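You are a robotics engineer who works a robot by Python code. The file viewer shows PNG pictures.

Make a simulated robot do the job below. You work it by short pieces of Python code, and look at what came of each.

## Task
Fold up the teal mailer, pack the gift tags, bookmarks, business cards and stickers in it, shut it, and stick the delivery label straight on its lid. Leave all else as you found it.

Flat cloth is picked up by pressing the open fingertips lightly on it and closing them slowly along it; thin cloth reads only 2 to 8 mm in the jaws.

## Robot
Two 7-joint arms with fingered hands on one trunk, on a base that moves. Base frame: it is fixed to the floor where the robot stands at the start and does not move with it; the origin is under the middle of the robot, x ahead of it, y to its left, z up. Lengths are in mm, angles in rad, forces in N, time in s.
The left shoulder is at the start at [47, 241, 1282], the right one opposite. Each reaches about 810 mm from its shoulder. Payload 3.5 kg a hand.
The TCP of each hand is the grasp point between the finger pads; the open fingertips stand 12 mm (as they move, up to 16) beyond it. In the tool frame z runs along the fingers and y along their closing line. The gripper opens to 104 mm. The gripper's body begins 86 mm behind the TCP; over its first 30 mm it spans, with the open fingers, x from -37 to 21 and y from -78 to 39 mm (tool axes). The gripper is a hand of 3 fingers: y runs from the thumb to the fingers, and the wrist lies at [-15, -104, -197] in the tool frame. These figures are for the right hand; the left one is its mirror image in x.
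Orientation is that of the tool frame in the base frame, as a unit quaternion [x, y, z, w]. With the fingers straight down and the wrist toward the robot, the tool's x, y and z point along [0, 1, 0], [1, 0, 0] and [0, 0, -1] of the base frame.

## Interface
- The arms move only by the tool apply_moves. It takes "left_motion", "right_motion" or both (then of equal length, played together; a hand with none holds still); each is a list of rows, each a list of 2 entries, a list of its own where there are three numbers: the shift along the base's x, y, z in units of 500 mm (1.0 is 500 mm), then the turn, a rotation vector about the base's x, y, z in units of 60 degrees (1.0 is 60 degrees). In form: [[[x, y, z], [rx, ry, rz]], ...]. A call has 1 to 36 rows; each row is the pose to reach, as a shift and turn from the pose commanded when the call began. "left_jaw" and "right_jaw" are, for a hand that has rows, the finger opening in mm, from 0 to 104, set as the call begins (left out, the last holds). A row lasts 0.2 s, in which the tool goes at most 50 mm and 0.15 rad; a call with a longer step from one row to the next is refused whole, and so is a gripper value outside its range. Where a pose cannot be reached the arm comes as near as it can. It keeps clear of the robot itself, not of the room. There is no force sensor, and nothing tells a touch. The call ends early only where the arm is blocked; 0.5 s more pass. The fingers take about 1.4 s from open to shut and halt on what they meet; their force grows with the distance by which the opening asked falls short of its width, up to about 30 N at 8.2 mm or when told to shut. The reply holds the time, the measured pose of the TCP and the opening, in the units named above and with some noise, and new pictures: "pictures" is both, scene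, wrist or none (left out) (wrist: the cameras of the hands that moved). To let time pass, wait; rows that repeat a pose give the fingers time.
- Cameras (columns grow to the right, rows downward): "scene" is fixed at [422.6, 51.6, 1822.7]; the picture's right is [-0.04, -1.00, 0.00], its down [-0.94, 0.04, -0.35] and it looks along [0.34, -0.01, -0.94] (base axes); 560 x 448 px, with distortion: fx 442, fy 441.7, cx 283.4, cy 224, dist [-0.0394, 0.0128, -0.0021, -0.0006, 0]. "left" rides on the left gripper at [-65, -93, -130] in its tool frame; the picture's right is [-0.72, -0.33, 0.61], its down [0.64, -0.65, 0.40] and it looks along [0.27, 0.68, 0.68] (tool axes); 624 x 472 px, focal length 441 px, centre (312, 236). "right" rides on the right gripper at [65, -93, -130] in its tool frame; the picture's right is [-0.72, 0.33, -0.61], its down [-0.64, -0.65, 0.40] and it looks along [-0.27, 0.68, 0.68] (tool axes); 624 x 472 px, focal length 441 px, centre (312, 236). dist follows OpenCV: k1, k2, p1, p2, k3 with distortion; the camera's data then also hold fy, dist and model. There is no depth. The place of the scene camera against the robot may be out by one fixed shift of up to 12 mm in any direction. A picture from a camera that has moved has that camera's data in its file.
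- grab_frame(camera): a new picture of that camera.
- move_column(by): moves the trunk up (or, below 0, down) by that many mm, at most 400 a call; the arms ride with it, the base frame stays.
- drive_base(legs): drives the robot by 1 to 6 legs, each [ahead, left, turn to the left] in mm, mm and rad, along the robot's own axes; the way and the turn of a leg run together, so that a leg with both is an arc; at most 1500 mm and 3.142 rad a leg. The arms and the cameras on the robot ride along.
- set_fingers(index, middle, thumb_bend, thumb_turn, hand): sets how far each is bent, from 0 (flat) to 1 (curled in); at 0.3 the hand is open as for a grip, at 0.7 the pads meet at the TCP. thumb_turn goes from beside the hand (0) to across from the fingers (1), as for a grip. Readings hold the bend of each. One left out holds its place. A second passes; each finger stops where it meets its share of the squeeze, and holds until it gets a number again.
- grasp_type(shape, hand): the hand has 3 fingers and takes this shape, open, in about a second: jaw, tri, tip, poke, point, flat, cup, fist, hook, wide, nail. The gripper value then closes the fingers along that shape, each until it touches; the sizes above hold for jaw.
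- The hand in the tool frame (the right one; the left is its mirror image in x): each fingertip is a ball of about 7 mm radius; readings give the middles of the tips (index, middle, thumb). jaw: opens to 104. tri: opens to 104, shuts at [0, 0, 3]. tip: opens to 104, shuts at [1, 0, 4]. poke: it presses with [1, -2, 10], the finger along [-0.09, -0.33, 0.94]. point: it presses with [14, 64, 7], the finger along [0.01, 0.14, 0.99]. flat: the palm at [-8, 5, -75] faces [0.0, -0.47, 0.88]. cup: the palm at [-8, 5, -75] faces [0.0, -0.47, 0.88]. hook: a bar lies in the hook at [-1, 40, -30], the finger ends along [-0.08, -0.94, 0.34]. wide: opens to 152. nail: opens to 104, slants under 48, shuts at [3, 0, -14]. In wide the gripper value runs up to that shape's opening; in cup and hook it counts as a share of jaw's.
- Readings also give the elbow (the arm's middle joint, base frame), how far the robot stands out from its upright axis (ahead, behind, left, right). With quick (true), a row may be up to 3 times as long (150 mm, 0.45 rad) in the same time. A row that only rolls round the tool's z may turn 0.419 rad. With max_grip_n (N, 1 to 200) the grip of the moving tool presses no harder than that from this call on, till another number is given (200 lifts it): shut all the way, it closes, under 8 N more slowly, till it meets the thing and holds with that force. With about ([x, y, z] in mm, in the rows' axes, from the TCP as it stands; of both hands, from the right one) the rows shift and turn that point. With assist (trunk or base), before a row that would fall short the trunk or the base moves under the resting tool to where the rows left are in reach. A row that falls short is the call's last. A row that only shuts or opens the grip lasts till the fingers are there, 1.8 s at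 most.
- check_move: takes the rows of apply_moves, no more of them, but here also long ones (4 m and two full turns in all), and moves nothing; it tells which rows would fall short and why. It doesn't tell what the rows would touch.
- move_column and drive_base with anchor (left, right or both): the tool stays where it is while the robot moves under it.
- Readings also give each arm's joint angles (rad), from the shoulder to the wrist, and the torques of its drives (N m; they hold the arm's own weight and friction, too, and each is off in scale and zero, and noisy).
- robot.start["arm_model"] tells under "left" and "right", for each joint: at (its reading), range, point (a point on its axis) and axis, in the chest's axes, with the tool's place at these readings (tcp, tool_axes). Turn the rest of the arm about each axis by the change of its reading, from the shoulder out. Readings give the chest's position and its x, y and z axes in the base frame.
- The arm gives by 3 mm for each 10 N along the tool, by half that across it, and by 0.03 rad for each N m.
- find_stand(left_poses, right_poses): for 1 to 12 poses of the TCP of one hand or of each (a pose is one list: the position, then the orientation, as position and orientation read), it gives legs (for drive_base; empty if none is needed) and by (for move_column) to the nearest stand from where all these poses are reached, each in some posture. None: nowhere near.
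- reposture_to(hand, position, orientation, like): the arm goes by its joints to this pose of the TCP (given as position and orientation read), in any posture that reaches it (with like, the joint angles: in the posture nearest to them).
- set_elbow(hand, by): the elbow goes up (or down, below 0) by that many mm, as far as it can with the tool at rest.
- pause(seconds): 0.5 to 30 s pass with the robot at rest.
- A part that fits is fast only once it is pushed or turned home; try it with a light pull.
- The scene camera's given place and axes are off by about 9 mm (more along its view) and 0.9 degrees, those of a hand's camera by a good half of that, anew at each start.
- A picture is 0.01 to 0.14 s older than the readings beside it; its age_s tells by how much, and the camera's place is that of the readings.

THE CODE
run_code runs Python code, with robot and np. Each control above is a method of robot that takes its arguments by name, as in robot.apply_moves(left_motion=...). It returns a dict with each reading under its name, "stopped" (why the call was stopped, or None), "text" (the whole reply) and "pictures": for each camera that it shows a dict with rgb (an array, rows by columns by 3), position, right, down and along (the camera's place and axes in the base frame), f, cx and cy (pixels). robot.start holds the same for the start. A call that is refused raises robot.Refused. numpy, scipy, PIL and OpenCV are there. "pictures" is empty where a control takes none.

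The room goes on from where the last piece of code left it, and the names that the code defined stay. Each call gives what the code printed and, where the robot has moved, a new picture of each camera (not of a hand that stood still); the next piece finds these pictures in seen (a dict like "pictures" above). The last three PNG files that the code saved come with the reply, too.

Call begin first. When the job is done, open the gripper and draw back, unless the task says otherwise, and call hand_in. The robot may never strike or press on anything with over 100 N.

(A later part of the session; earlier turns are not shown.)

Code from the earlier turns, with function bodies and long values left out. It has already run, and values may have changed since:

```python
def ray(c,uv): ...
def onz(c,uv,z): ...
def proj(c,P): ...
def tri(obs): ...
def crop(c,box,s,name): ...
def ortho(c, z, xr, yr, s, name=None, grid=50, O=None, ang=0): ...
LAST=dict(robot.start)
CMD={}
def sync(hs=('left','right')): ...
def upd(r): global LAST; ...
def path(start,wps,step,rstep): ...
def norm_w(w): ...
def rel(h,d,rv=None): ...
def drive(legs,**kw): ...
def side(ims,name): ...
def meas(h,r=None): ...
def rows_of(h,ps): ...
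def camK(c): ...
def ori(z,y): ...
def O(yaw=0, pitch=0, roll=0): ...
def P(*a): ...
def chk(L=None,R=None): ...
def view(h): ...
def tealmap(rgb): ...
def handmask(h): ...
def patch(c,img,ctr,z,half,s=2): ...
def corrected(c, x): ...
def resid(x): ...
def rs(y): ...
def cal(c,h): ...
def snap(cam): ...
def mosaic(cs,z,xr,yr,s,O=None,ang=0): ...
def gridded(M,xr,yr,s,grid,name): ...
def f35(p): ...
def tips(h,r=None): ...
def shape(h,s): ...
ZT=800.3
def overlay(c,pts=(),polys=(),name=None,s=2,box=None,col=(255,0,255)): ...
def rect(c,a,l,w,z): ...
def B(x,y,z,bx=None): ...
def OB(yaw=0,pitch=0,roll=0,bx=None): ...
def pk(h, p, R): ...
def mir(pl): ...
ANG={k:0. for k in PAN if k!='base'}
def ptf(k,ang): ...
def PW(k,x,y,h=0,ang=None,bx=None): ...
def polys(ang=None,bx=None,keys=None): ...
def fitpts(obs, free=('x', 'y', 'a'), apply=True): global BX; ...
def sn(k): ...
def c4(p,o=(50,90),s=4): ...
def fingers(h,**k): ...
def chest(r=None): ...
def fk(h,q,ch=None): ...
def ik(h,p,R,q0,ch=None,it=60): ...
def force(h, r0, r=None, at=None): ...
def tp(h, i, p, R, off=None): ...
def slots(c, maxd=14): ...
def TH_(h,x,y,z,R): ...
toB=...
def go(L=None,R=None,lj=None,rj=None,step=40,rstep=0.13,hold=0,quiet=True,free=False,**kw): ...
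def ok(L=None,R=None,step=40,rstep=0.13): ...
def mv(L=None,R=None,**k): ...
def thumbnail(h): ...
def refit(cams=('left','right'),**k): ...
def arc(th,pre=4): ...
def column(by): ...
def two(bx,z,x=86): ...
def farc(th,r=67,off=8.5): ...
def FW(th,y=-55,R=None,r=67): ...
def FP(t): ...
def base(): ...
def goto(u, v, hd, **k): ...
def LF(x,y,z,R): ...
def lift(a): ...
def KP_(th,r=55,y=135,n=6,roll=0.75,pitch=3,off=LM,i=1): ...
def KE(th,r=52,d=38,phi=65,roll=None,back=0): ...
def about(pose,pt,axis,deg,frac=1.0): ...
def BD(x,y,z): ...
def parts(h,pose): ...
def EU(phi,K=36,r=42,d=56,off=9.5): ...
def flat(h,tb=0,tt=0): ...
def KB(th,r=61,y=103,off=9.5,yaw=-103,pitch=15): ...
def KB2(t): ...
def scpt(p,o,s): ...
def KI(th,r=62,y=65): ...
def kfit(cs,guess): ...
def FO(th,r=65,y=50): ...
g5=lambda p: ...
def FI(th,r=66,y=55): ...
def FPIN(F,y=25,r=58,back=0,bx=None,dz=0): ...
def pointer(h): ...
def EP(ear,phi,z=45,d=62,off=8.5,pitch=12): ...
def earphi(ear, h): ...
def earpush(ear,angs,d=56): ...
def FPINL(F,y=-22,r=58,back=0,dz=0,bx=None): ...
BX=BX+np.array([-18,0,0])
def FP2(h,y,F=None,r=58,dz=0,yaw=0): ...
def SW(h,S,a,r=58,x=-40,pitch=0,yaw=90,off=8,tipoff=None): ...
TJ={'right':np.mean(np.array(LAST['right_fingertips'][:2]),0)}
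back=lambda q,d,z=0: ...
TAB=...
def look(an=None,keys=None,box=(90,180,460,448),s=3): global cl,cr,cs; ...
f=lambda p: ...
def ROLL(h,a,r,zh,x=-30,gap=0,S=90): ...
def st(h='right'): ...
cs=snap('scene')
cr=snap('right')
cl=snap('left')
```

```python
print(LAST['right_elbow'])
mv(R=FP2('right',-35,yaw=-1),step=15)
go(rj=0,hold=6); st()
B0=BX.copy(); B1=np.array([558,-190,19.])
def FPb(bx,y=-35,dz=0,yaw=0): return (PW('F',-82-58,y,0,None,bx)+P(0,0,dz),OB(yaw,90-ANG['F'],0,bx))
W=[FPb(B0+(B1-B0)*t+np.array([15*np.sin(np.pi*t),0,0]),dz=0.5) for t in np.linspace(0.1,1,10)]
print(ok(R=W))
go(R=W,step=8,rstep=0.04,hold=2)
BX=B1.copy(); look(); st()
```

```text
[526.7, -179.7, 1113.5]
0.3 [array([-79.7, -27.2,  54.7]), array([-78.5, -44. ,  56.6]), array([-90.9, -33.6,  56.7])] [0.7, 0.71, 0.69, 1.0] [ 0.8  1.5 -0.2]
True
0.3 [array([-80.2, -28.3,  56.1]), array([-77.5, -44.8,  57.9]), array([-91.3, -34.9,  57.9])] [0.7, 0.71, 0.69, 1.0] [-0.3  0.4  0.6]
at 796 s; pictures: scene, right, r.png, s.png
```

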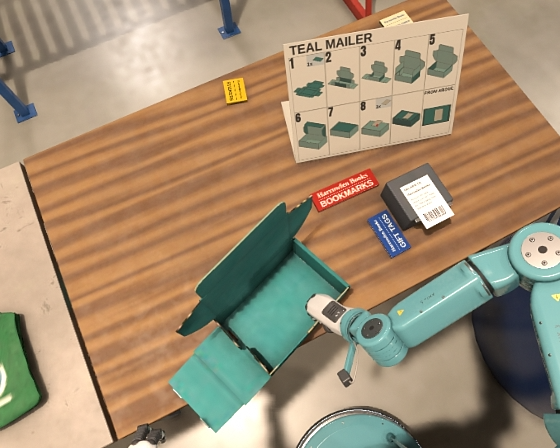

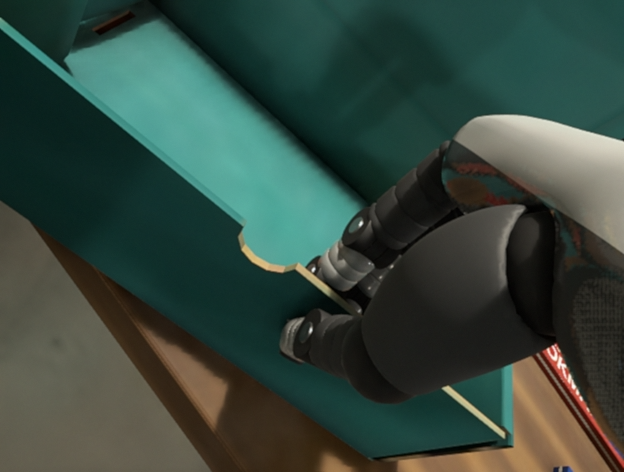

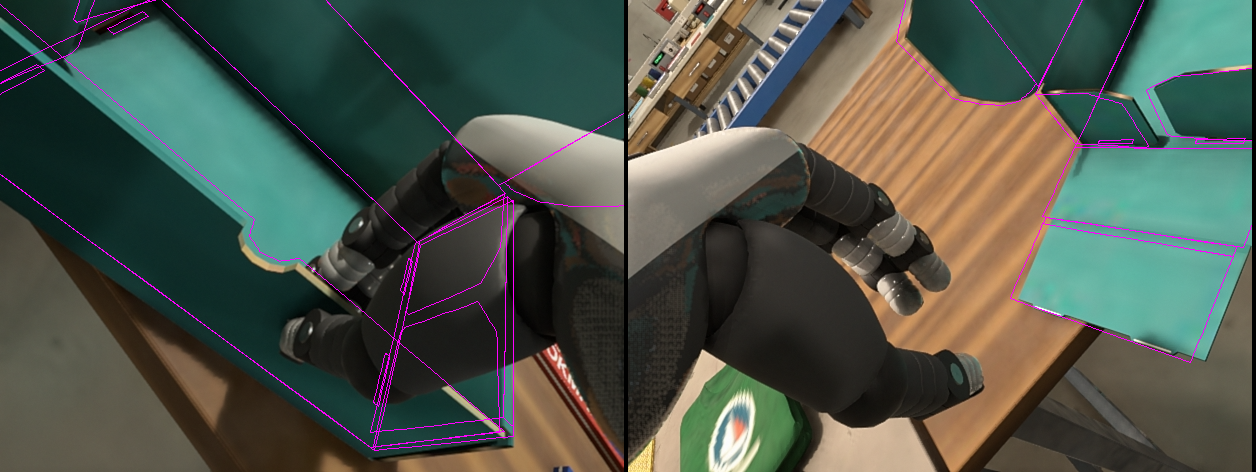

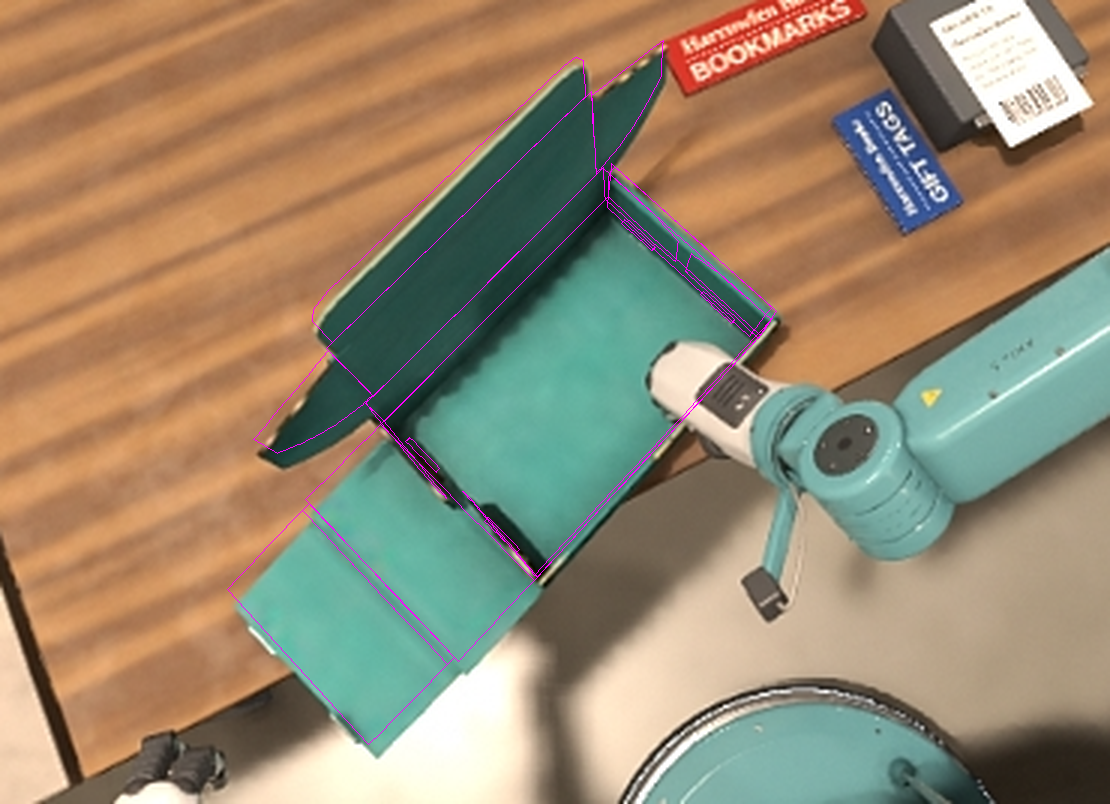

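```python
go(R=rel('right',[0,0,-5]),step=2,hold=1)
go(lj=104,hold=6); print(LAST['left_fingertips'])
cs=snap('scene'); cr=snap('right'); cl=snap('left')
crop(cs,(90,180,460,448),3,'s.png'); crop(cl,(312,100,624,400),3,'l.png')
```

```text
[[-7.3, 56.2, 4.3], [11.5, 58.1, 3.8], [0.8, -59.6, 1.7]]
at 800 s; pictures: scene, left, s.png, l.png
```

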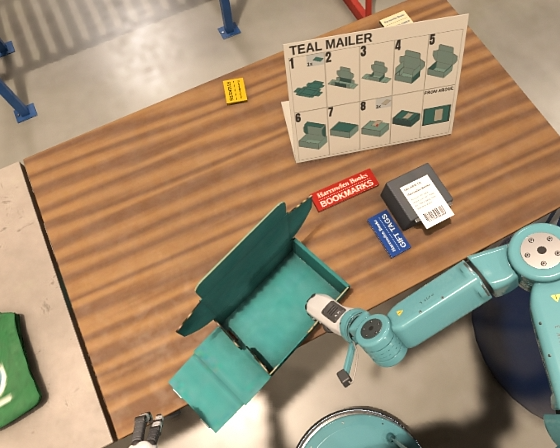

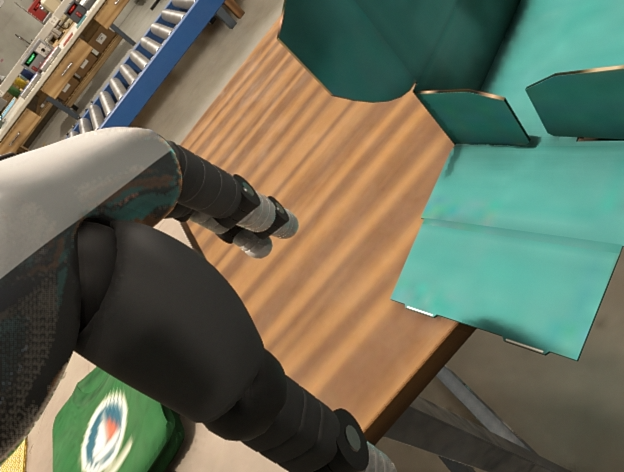

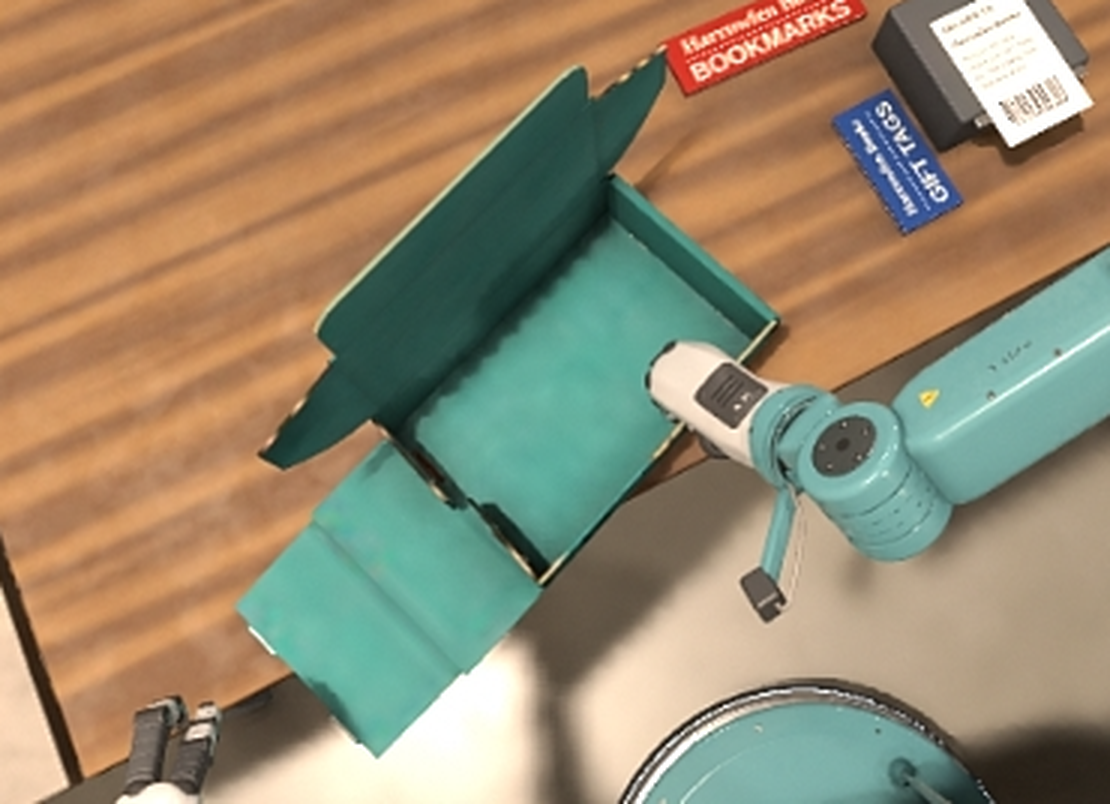

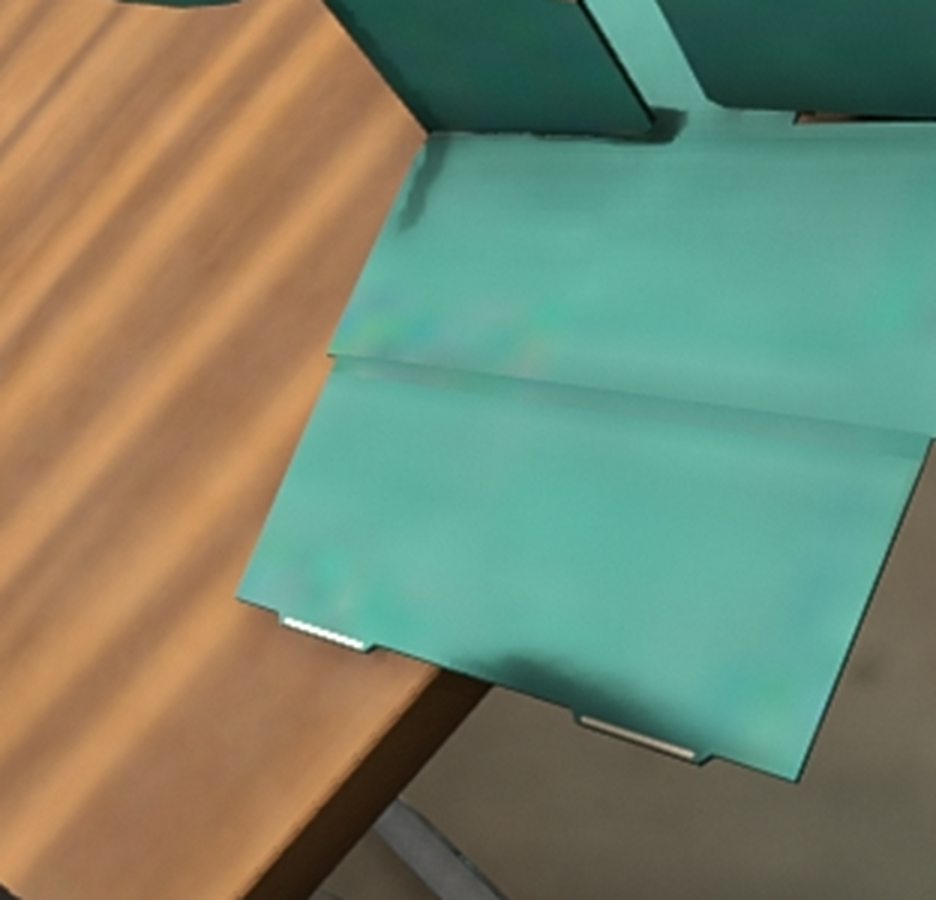

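```python
f=lambda p:scpt(p,(90,180),3); g=lambda p:scpt(p,(312,100),3)
fitpts([(cs,f((235,606)),'Il',76,287.5),(cs,f((378,757)),'Il',-76,287.5),(cl,g((236,598)),'Il',76,287.5),(cl,g((797,781)),'Il',-76,287.5),(cl,g((328,354)),'Sl',82,204),(cr,(371,458),'base',-82,-126),(cs,f((779,320)),'F',-160,-123),(cs,f((541,584)),'F',-160,122.5)])
TJ['left']=np.array([2,59,3.5])
q0=SW('left',-11,0,pitch=70,yaw=60,x=-42,tipoff=TJ['left'])
back=lambda q,d,z=0:(q[0]+BD(-d*0.5,d*0.866,z),q[1])
print(CMD['left'][0],back(q0,75,40)[0],parts('left',q0))
w=[(P(340,150,ZT+140),O(-30,25)),back(q0,75,40),back(q0,70)]
print(ok(L=w+[q0]))
mv(L=w,step=30)
print(LAST['left_elbow'],[toB(t).round(0) for t in tips('left')])
look()
```

```text
{'x': np.float64(553.6), 'y': np.float64(-191.3), 'a': np.float64(19.9)} res [2.2 1.3 1.  2.1 1.3 0.3 0.9 1.2]
[400.  120.  990.3] [347.24 105.2  751.92] {'cam': array([-189.,  385., -131.]), 'wrist': array([-153.,  483., -119.]), 'tcp': array([-55., 284., -88.])}
True
[-0.8, 149.4, 897.8] [array([-85., 321., -39.]), array([-69., 330., -37.]), array([ -99.,  361., -147.])]
at 803 s; pictures: scene, left, r.png, s.png
```

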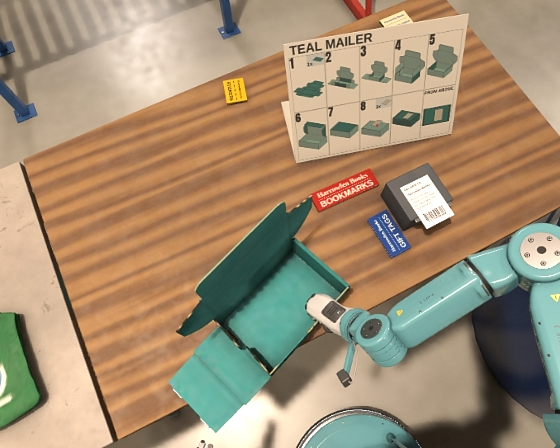

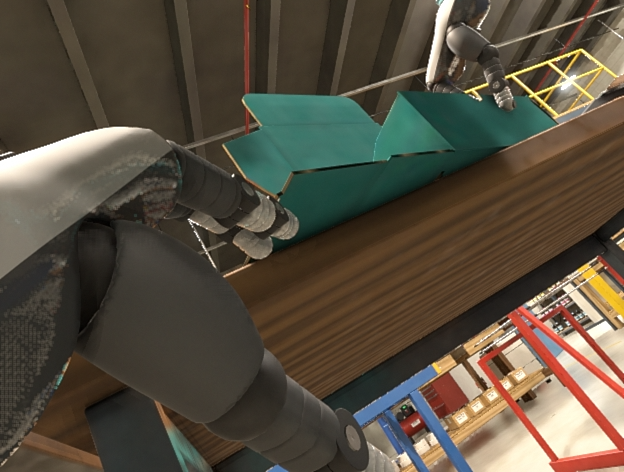

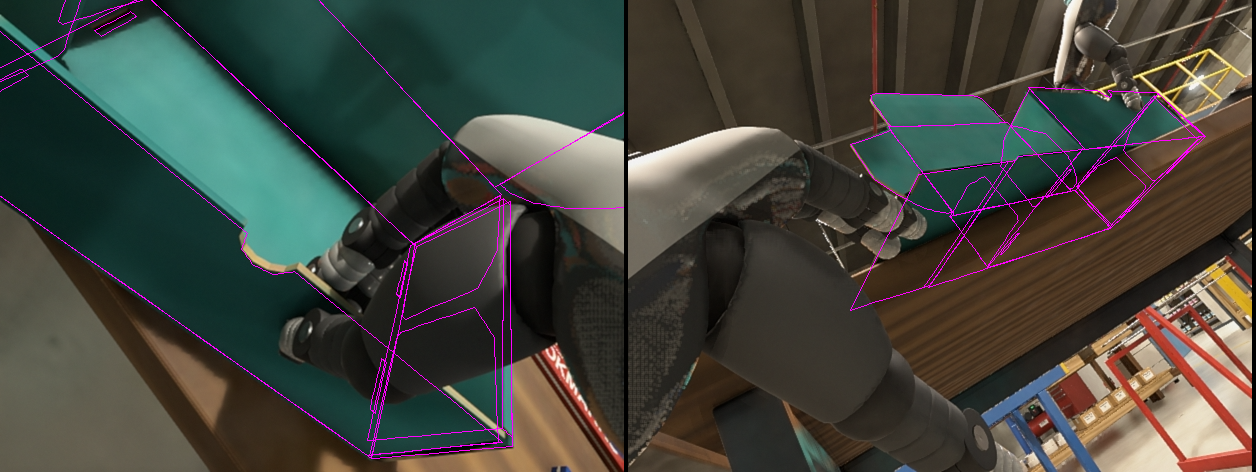

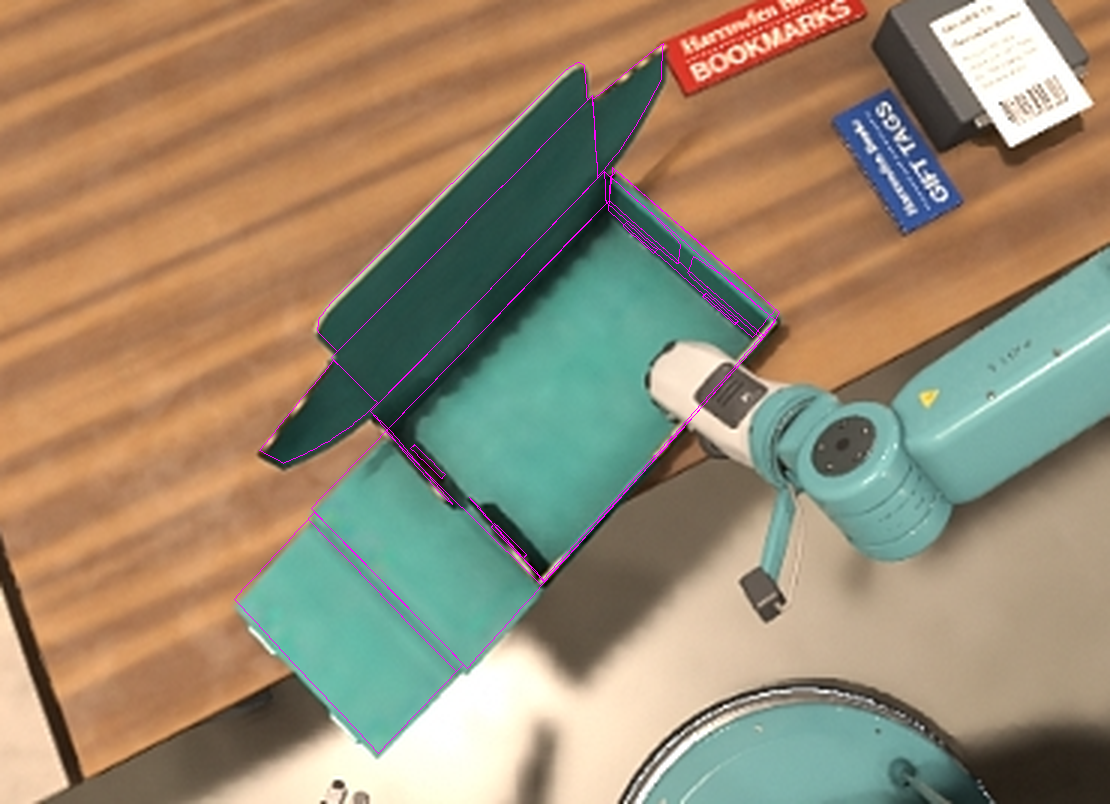

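```python
mv(L=q0,step=15)
W=[SW('left',S,a,r,x,p,y,tipoff=TJ['left']) for S,a,r,x,p,y in TAB]
print(ok(L=W))
go(L=W[:6],step=10,hold=1)
look(dict(ANG,Sl=70,Pl=14,Il=14),keys=['base','Sl','Pl','Il','F','Wl']); print(LAST['left_fingertips'])
```

```text
True
[[-6.6, 58.0, 3.4], [11.5, 58.1, 3.8], [0.4, -60.1, 1.0]]
at 810 s; pictures: scene, left, r.png, s.png
```

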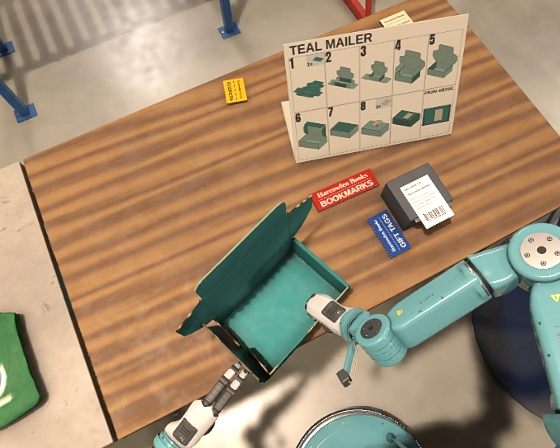

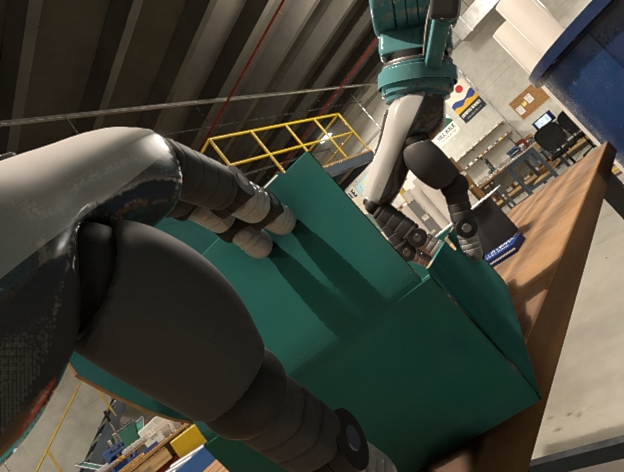

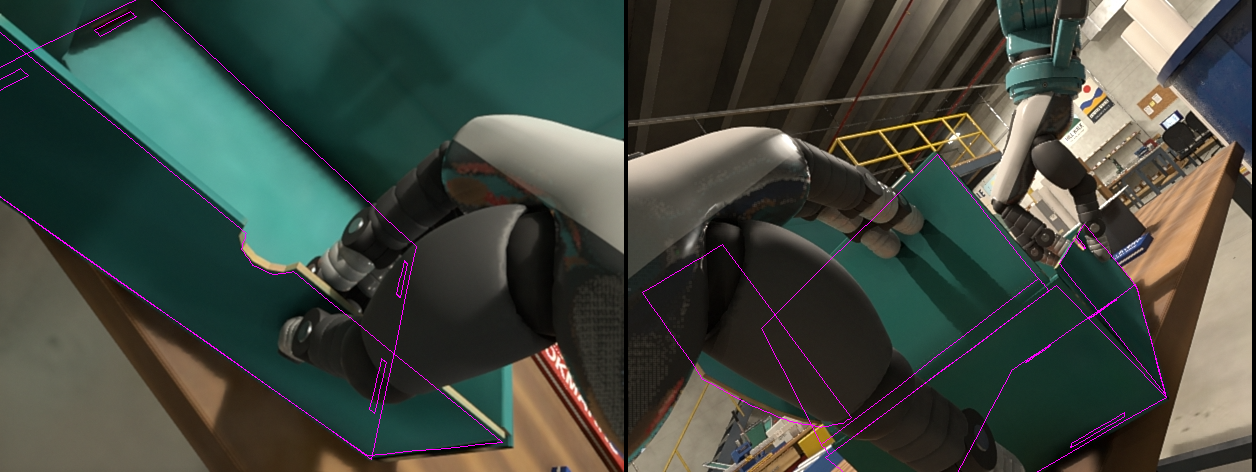

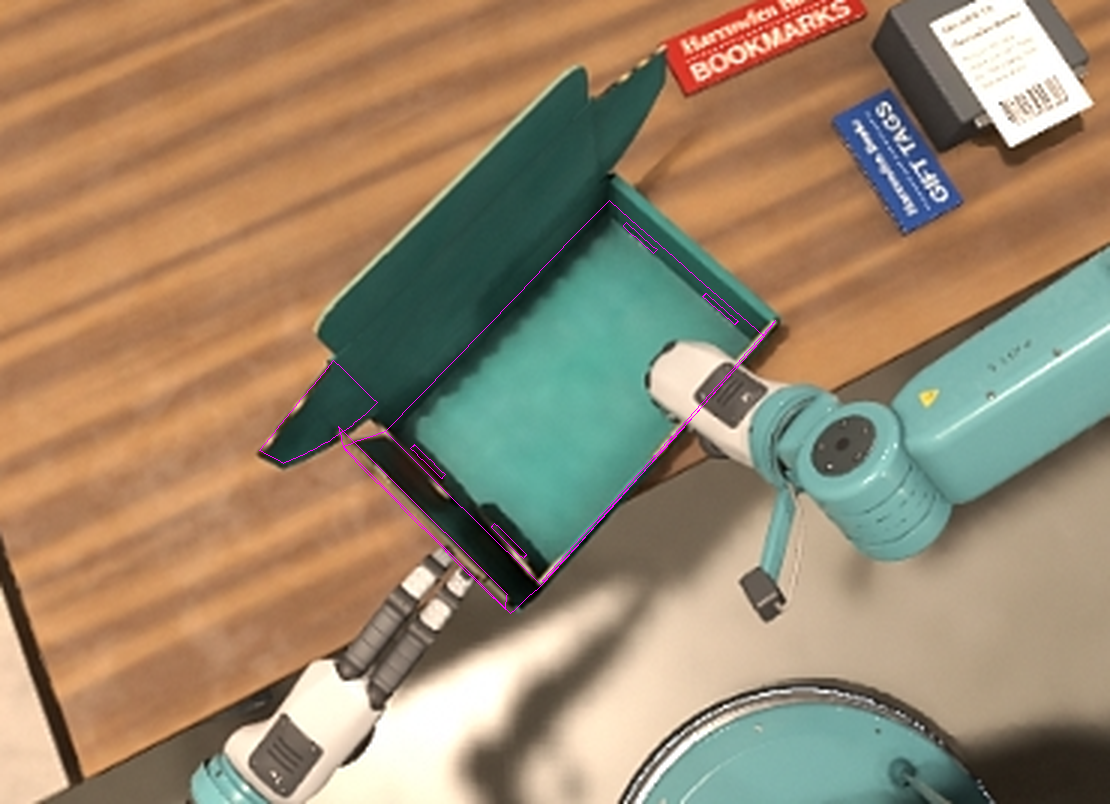

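```python
go(L=W[6:8],step=8,hold=1)
look(dict(ANG,Sl=90,Pl=30,Il=30),keys=['base','Sl','Pl','Il','F','Wl']); print(LAST['left_fingertips'])
```

```text
[[-5.2, 58.1, 2.2], [10.7, 60.9, 4.2], [0.4, -60.1, 1.0]]
at 813 s; pictures: scene, left, r.png, s.png
```

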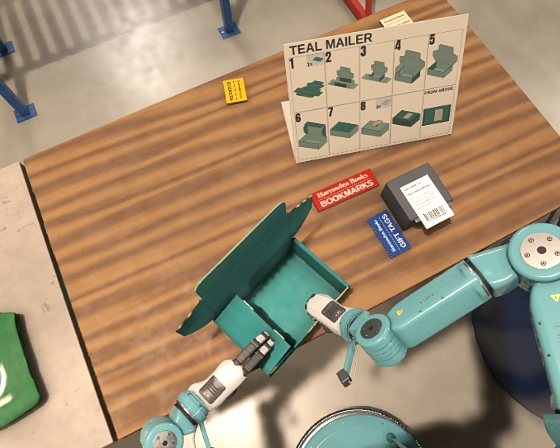

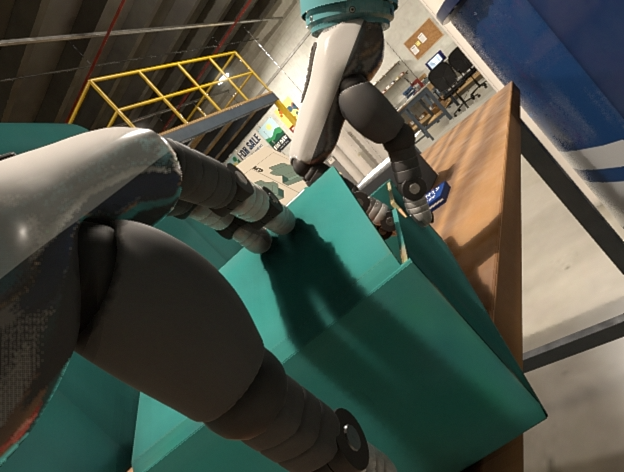

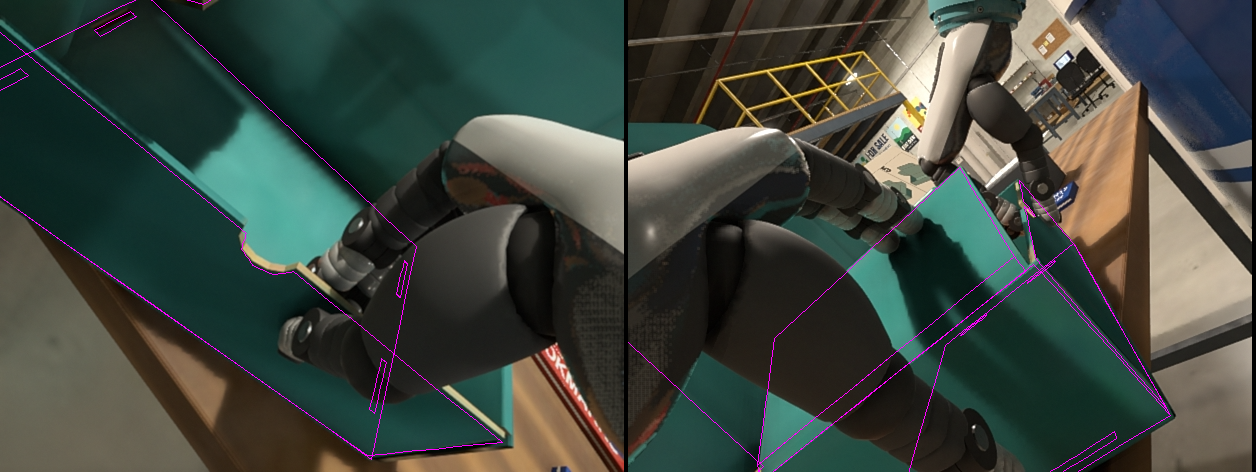

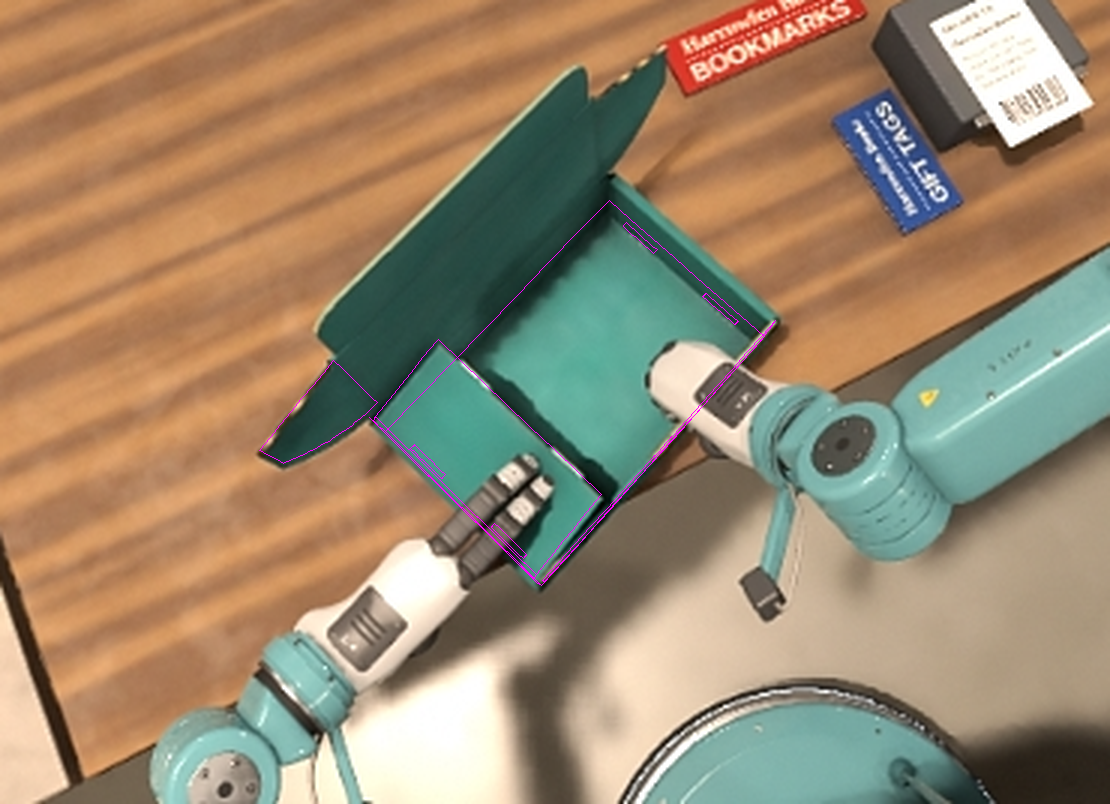

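```python
for a,r,zh,g in [(33,58.5,46,26),(36,58,47,19),(39,57,48,12),(42,56,49,6),(45,55,49,1),(50,54,47,0),(55,52.5,45,0),(60,51,43,0),(65,49.5,41,0),(70,48,40,0),(75,46.5,39,0)]:
    q,w,pit=ROLL('left',a,r,zh,gap=g); 
    go(L=q,lj=w,step=10,hold=1)
    print(a,round(w,1),round(pit,1),LAST['left_grip_width'],[toB(t).round(0) for t in tips('left')])
look(dict(ANG,Sl=90,Pl=75,Il=75),keys=['base','Sl','Pl','Il','F','Wl'])
```

```text
33 98.3 38.3 97.0 [array([-38.,  73., 113.]), array([-22.,  73., 114.]), array([-33., 161.,  45.])]
36 90.9 36.9 89.6 [array([-39.,  69., 110.]), array([-22.,  68., 111.]), array([-33., 154.,  46.])]
39 82.4 35.4 80.2 [array([-38.,  72.,  97.]), array([-22.,  71., 100.]), array([-33., 138.,  52.])]
42 74.3 33.5 73.6 [array([-40.,  65.,  95.]), array([-23.,  64.,  96.]), array([-34., 140.,  47.])]
45 67.2 31.7 69.1 [array([-40.,  65.,  91.]), array([-23.,  64.,  91.]), array([-33., 135.,  49.])]
50 62.4 27.1 59.7 [array([-38.,  67.,  80.]), array([-21.,  67.,  81.]), array([-32., 134.,  47.])]
55 57.3 22.6 55.0 [array([-39.,  68.,  71.]), array([-22.,  69.,  71.]), array([-34., 133.,  45.])]
60 51.6 18.5 48.9 [array([-39.,  72.,  62.]), array([-22.,  72.,  62.]), array([-33., 134.,  44.])]
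65 45.4 14.8 46.4 [array([-38.,  76.,  55.]), array([-21.,  75.,  55.]), array([-32., 134.,  42.])]
70 38.5 10.6 41.0 [array([-39.,  80.,  48.]), array([-21.,  78.,  49.]), array([-33., 131.,  41.])]
75 31.3 7.0 32.8 [array([-39.,  93.,  43.]), array([-22.,  92.,  42.]), array([-33., 133.,  38.])]
at 824 s; pictures: scene, left, r.png, s.png
```

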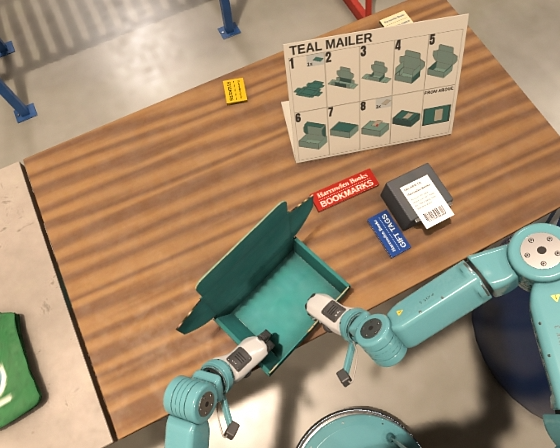

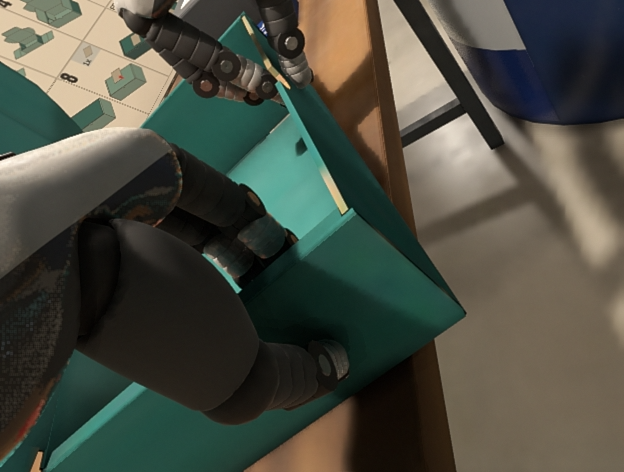

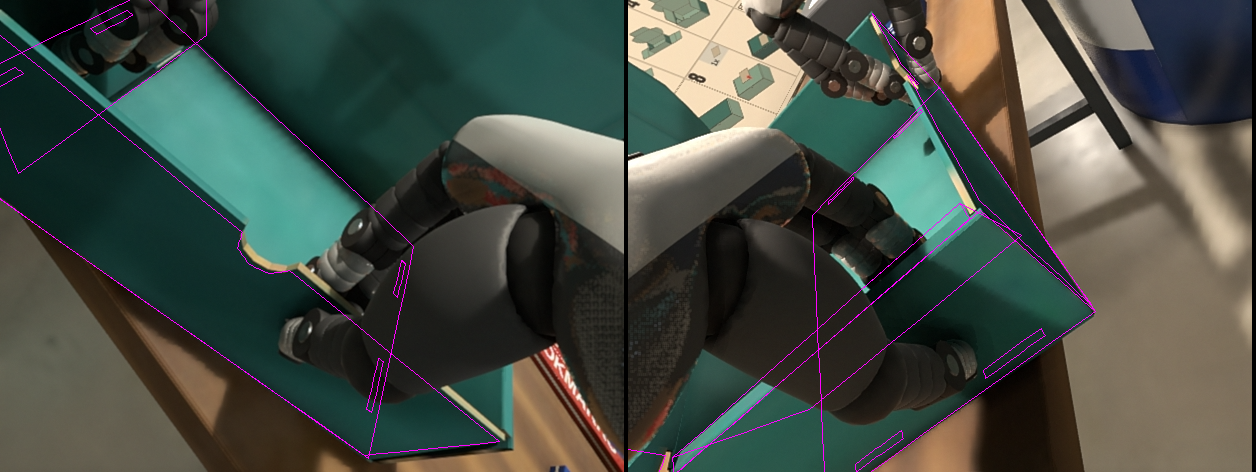

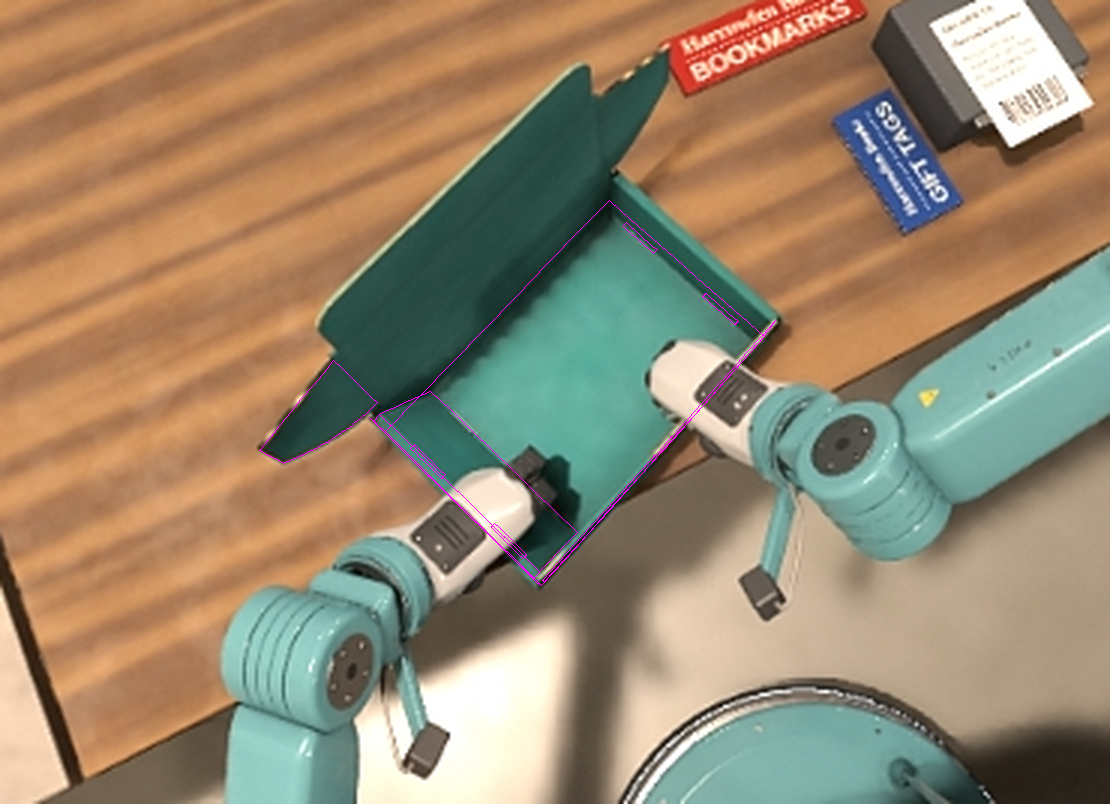

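```python
for a,r,zh,g in [(80,44,38,0),(84,42,38,0),(87,41,38.5,0),(90,40,39,0)]:
    q,w,pit=ROLL('left',a,r,zh,gap=g-1); 
    go(L=q,lj=w,step=10,hold=2); st('left')
go(lj=0,hold=6); st('left')
cs=snap('scene'); cr=snap('right'); cl=snap('left')
crop(cs,(195,290,305,390),9,'a.png')
side([cr,cl],'r.png')
```

```text
24.1 [array([-37.3,  97.5,  40.2]), array([-20.8,  97.4,  40.6]), array([-31.6, 131.1,  39. ])] [0.63, 0.63, 0.62, 1.0] [ 0.2  0.1 -1.2]
20.6 [array([-38.3, 102.3,  41.1]), array([-22.2, 101.3,  42. ]), array([-32.5, 132.8,  39.8])] [0.64, 0.64, 0.63, 1.0] [-0.7  0.2  0.4]
17.8 [array([-38.1, 102.3,  40.2]), array([-21.9, 101.3,  40.1]), array([-32.3, 132.8,  40.1])] [0.64, 0.63, 0.64, 1.0] [ 0.3 -1.7  0.3]
17.7 [array([-38.2, 103.1,  41.2]), array([-19.9, 102.1,  40.1]), array([-32.6, 133.6,  41.9])] [0.64, 0.63, 0.64, 1.0] [ 0.5 -2.9  1.7]
17.7 [array([-38.2, 103.1,  41.2]), array([-19.9, 102.1,  40.1]), array([-32.6, 133.6,  41.9])] [0.64, 0.63, 0.64, 1.0] [ 0.5 -2.9  1.7]
at 829 s; pictures: scene, left, a.png, r.png
```

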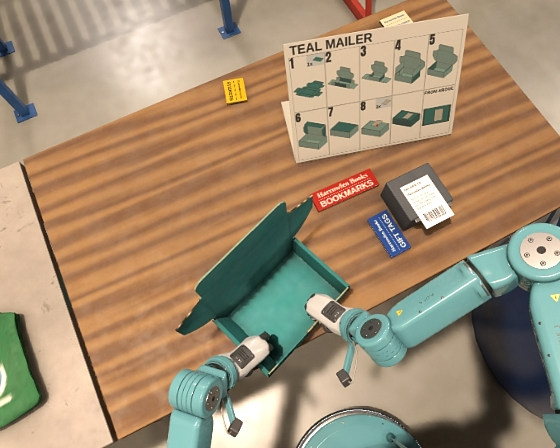

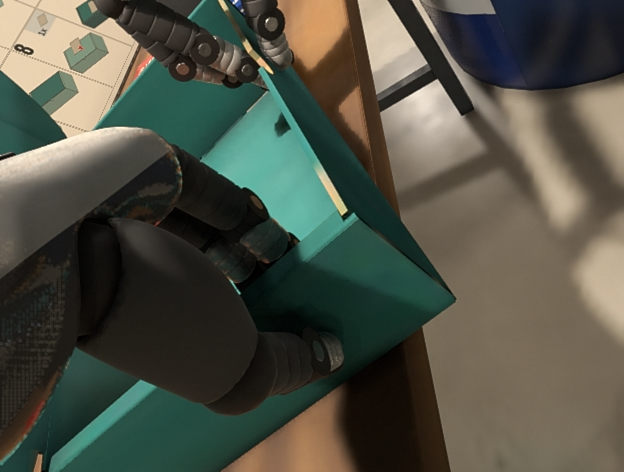

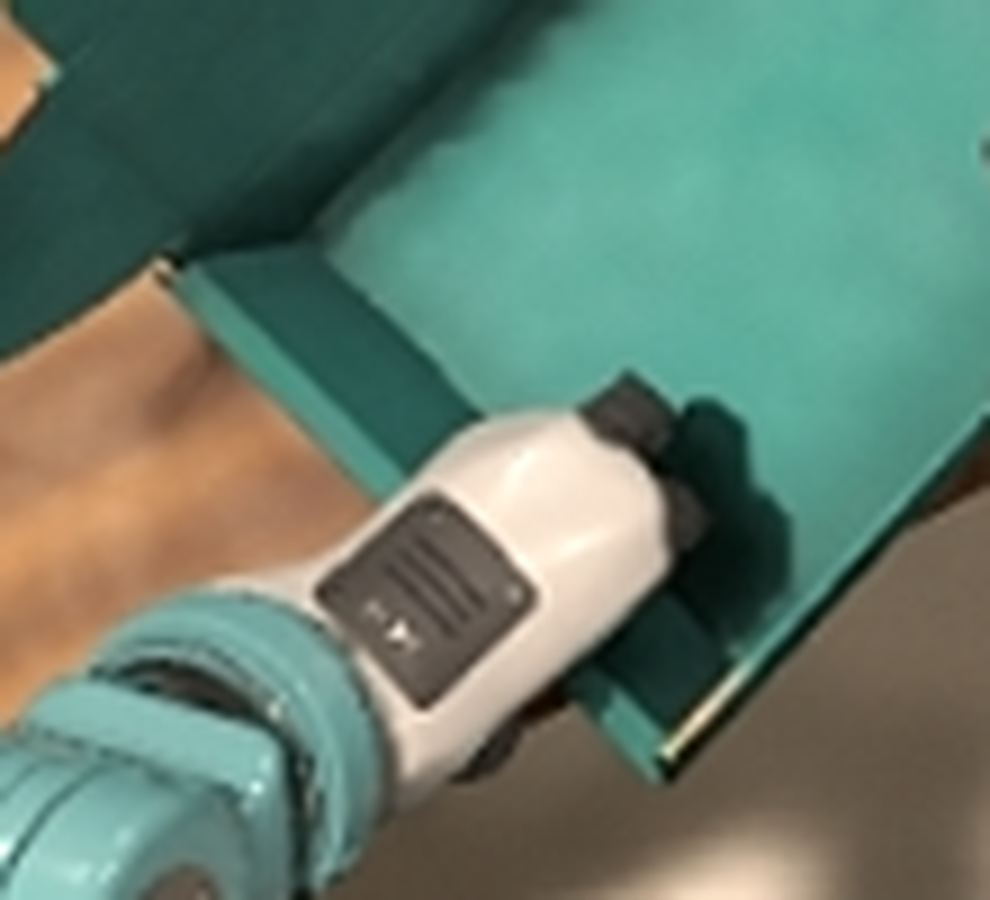

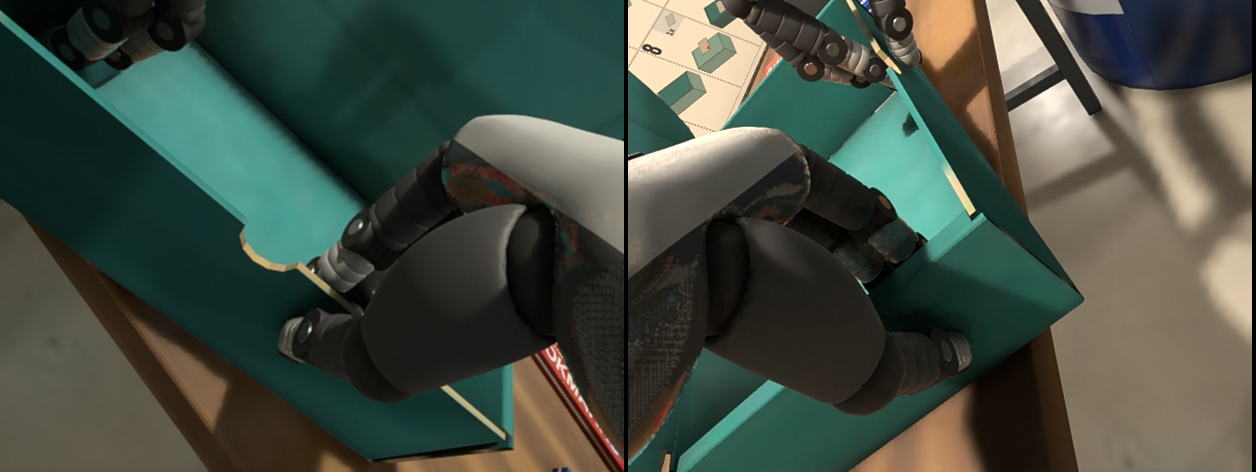

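```python
p,R_=CMD['left']
for dz in (2,4,6):
    go(L=(p+P(0,0,dz),R_),hold=2); st('left')
go(lj=4,hold=3); st('left')
go(lj=0,hold=5); st('left')
cs=snap('scene'); cr=snap('right'); cl=snap('left')
crop(cs,(195,290,305,390),9,'a.png')
side([cr,cl],'r.png')
```

```text
17.7 [array([-38.4, 103.1,  41.2]), array([-20.1, 102.1,  40. ]), array([-32.7, 133.6,  42. ])] [0.64, 0.63, 0.64, 1.0] [ 0.3 -3.  -0.3]
17.5 [array([-38.7, 104.4,  41.5]), array([-20.4, 103.4,  40.4]), array([-33. , 134.9,  42.4])] [0.64, 0.64, 0.64, 1.0] [-0.4 -1.9 -1.9]
17.3 [array([-37.4, 106. ,  41. ]), array([-20.8, 105.3,  41.4]), array([-31.6, 135.8,  42.4])] [0.65, 0.64, 0.64, 1.0] [ 0.7 -0.6 -3.9]
17.3 [array([-36.7, 107.3,  40.8]), array([-20. , 106.4,  42.4]), array([-31.1, 134.6,  41.3])] [0.66, 0.65, 0.64, 1.0] [ 0.7 -0.4 -3.9]
16.7 [array([-38.2, 106.9,  40.5]), array([-21.5, 106. ,  42.1]), array([-32.5, 134.2,  41. ])] [0.66, 0.65, 0.64, 1.0] [-0.5 -1.3 -4.2]
at 834 s; pictures: scene, a.png, r.png
```

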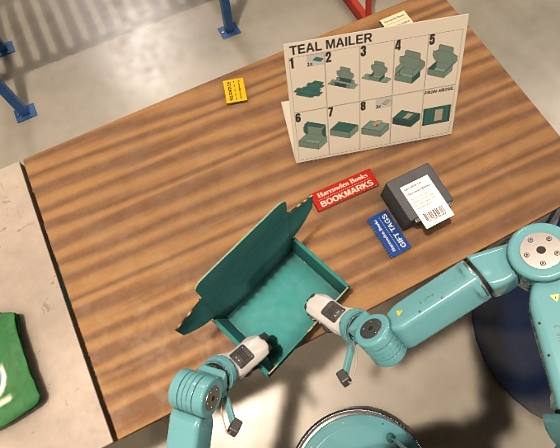

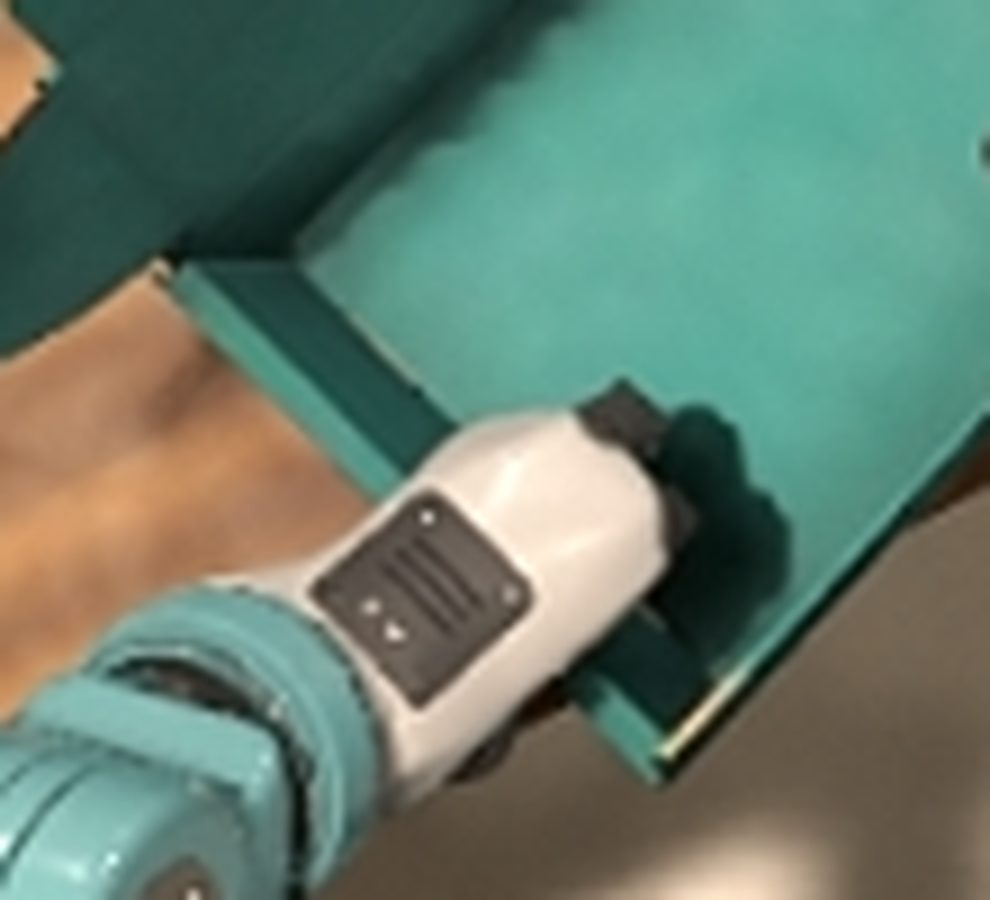

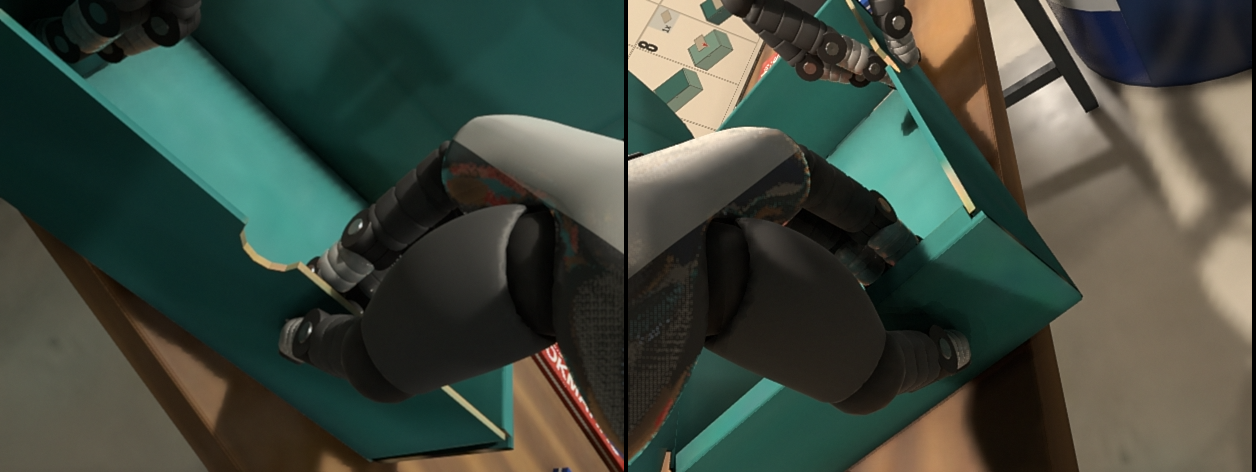

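```python
go(L=rel('left',[0,0,-3]),hold=1); st('left')
q=CMD['left']; pt=tips('left')[2]
for dg in (4,8):
    go(L=about(q,pt,BD(-1,0,0),dg),hold=2); st('left')
cs=snap('scene'); crop(cs,(195,290,305,390),9,'a.png')
```

```text
15.8 [array([-38.6, 108.9,  41.3]), array([-21.1, 108.2,  40.6]), array([-31.7, 133.4,  41.3])] [0.67, 0.66, 0.65, 1.0] [ 0.  -0.1 -2.1]
15.1 [array([-38.4, 109.8,  42.9]), array([-20.2, 110.2,  42.4]), array([-32.2, 134.2,  40.8])] [0.68, 0.67, 0.65, 1.0] [-0.   0.6 -2.1]
14.7 [array([-39. , 112.1,  44.5]), array([-21. , 111.3,  43.9]), array([-32.2, 133.2,  42.2])] [0.69, 0.68, 0.66, 1.0] [-1.   1.1 -2.3]
at 837 s; pictures: scene, left, a.png
```

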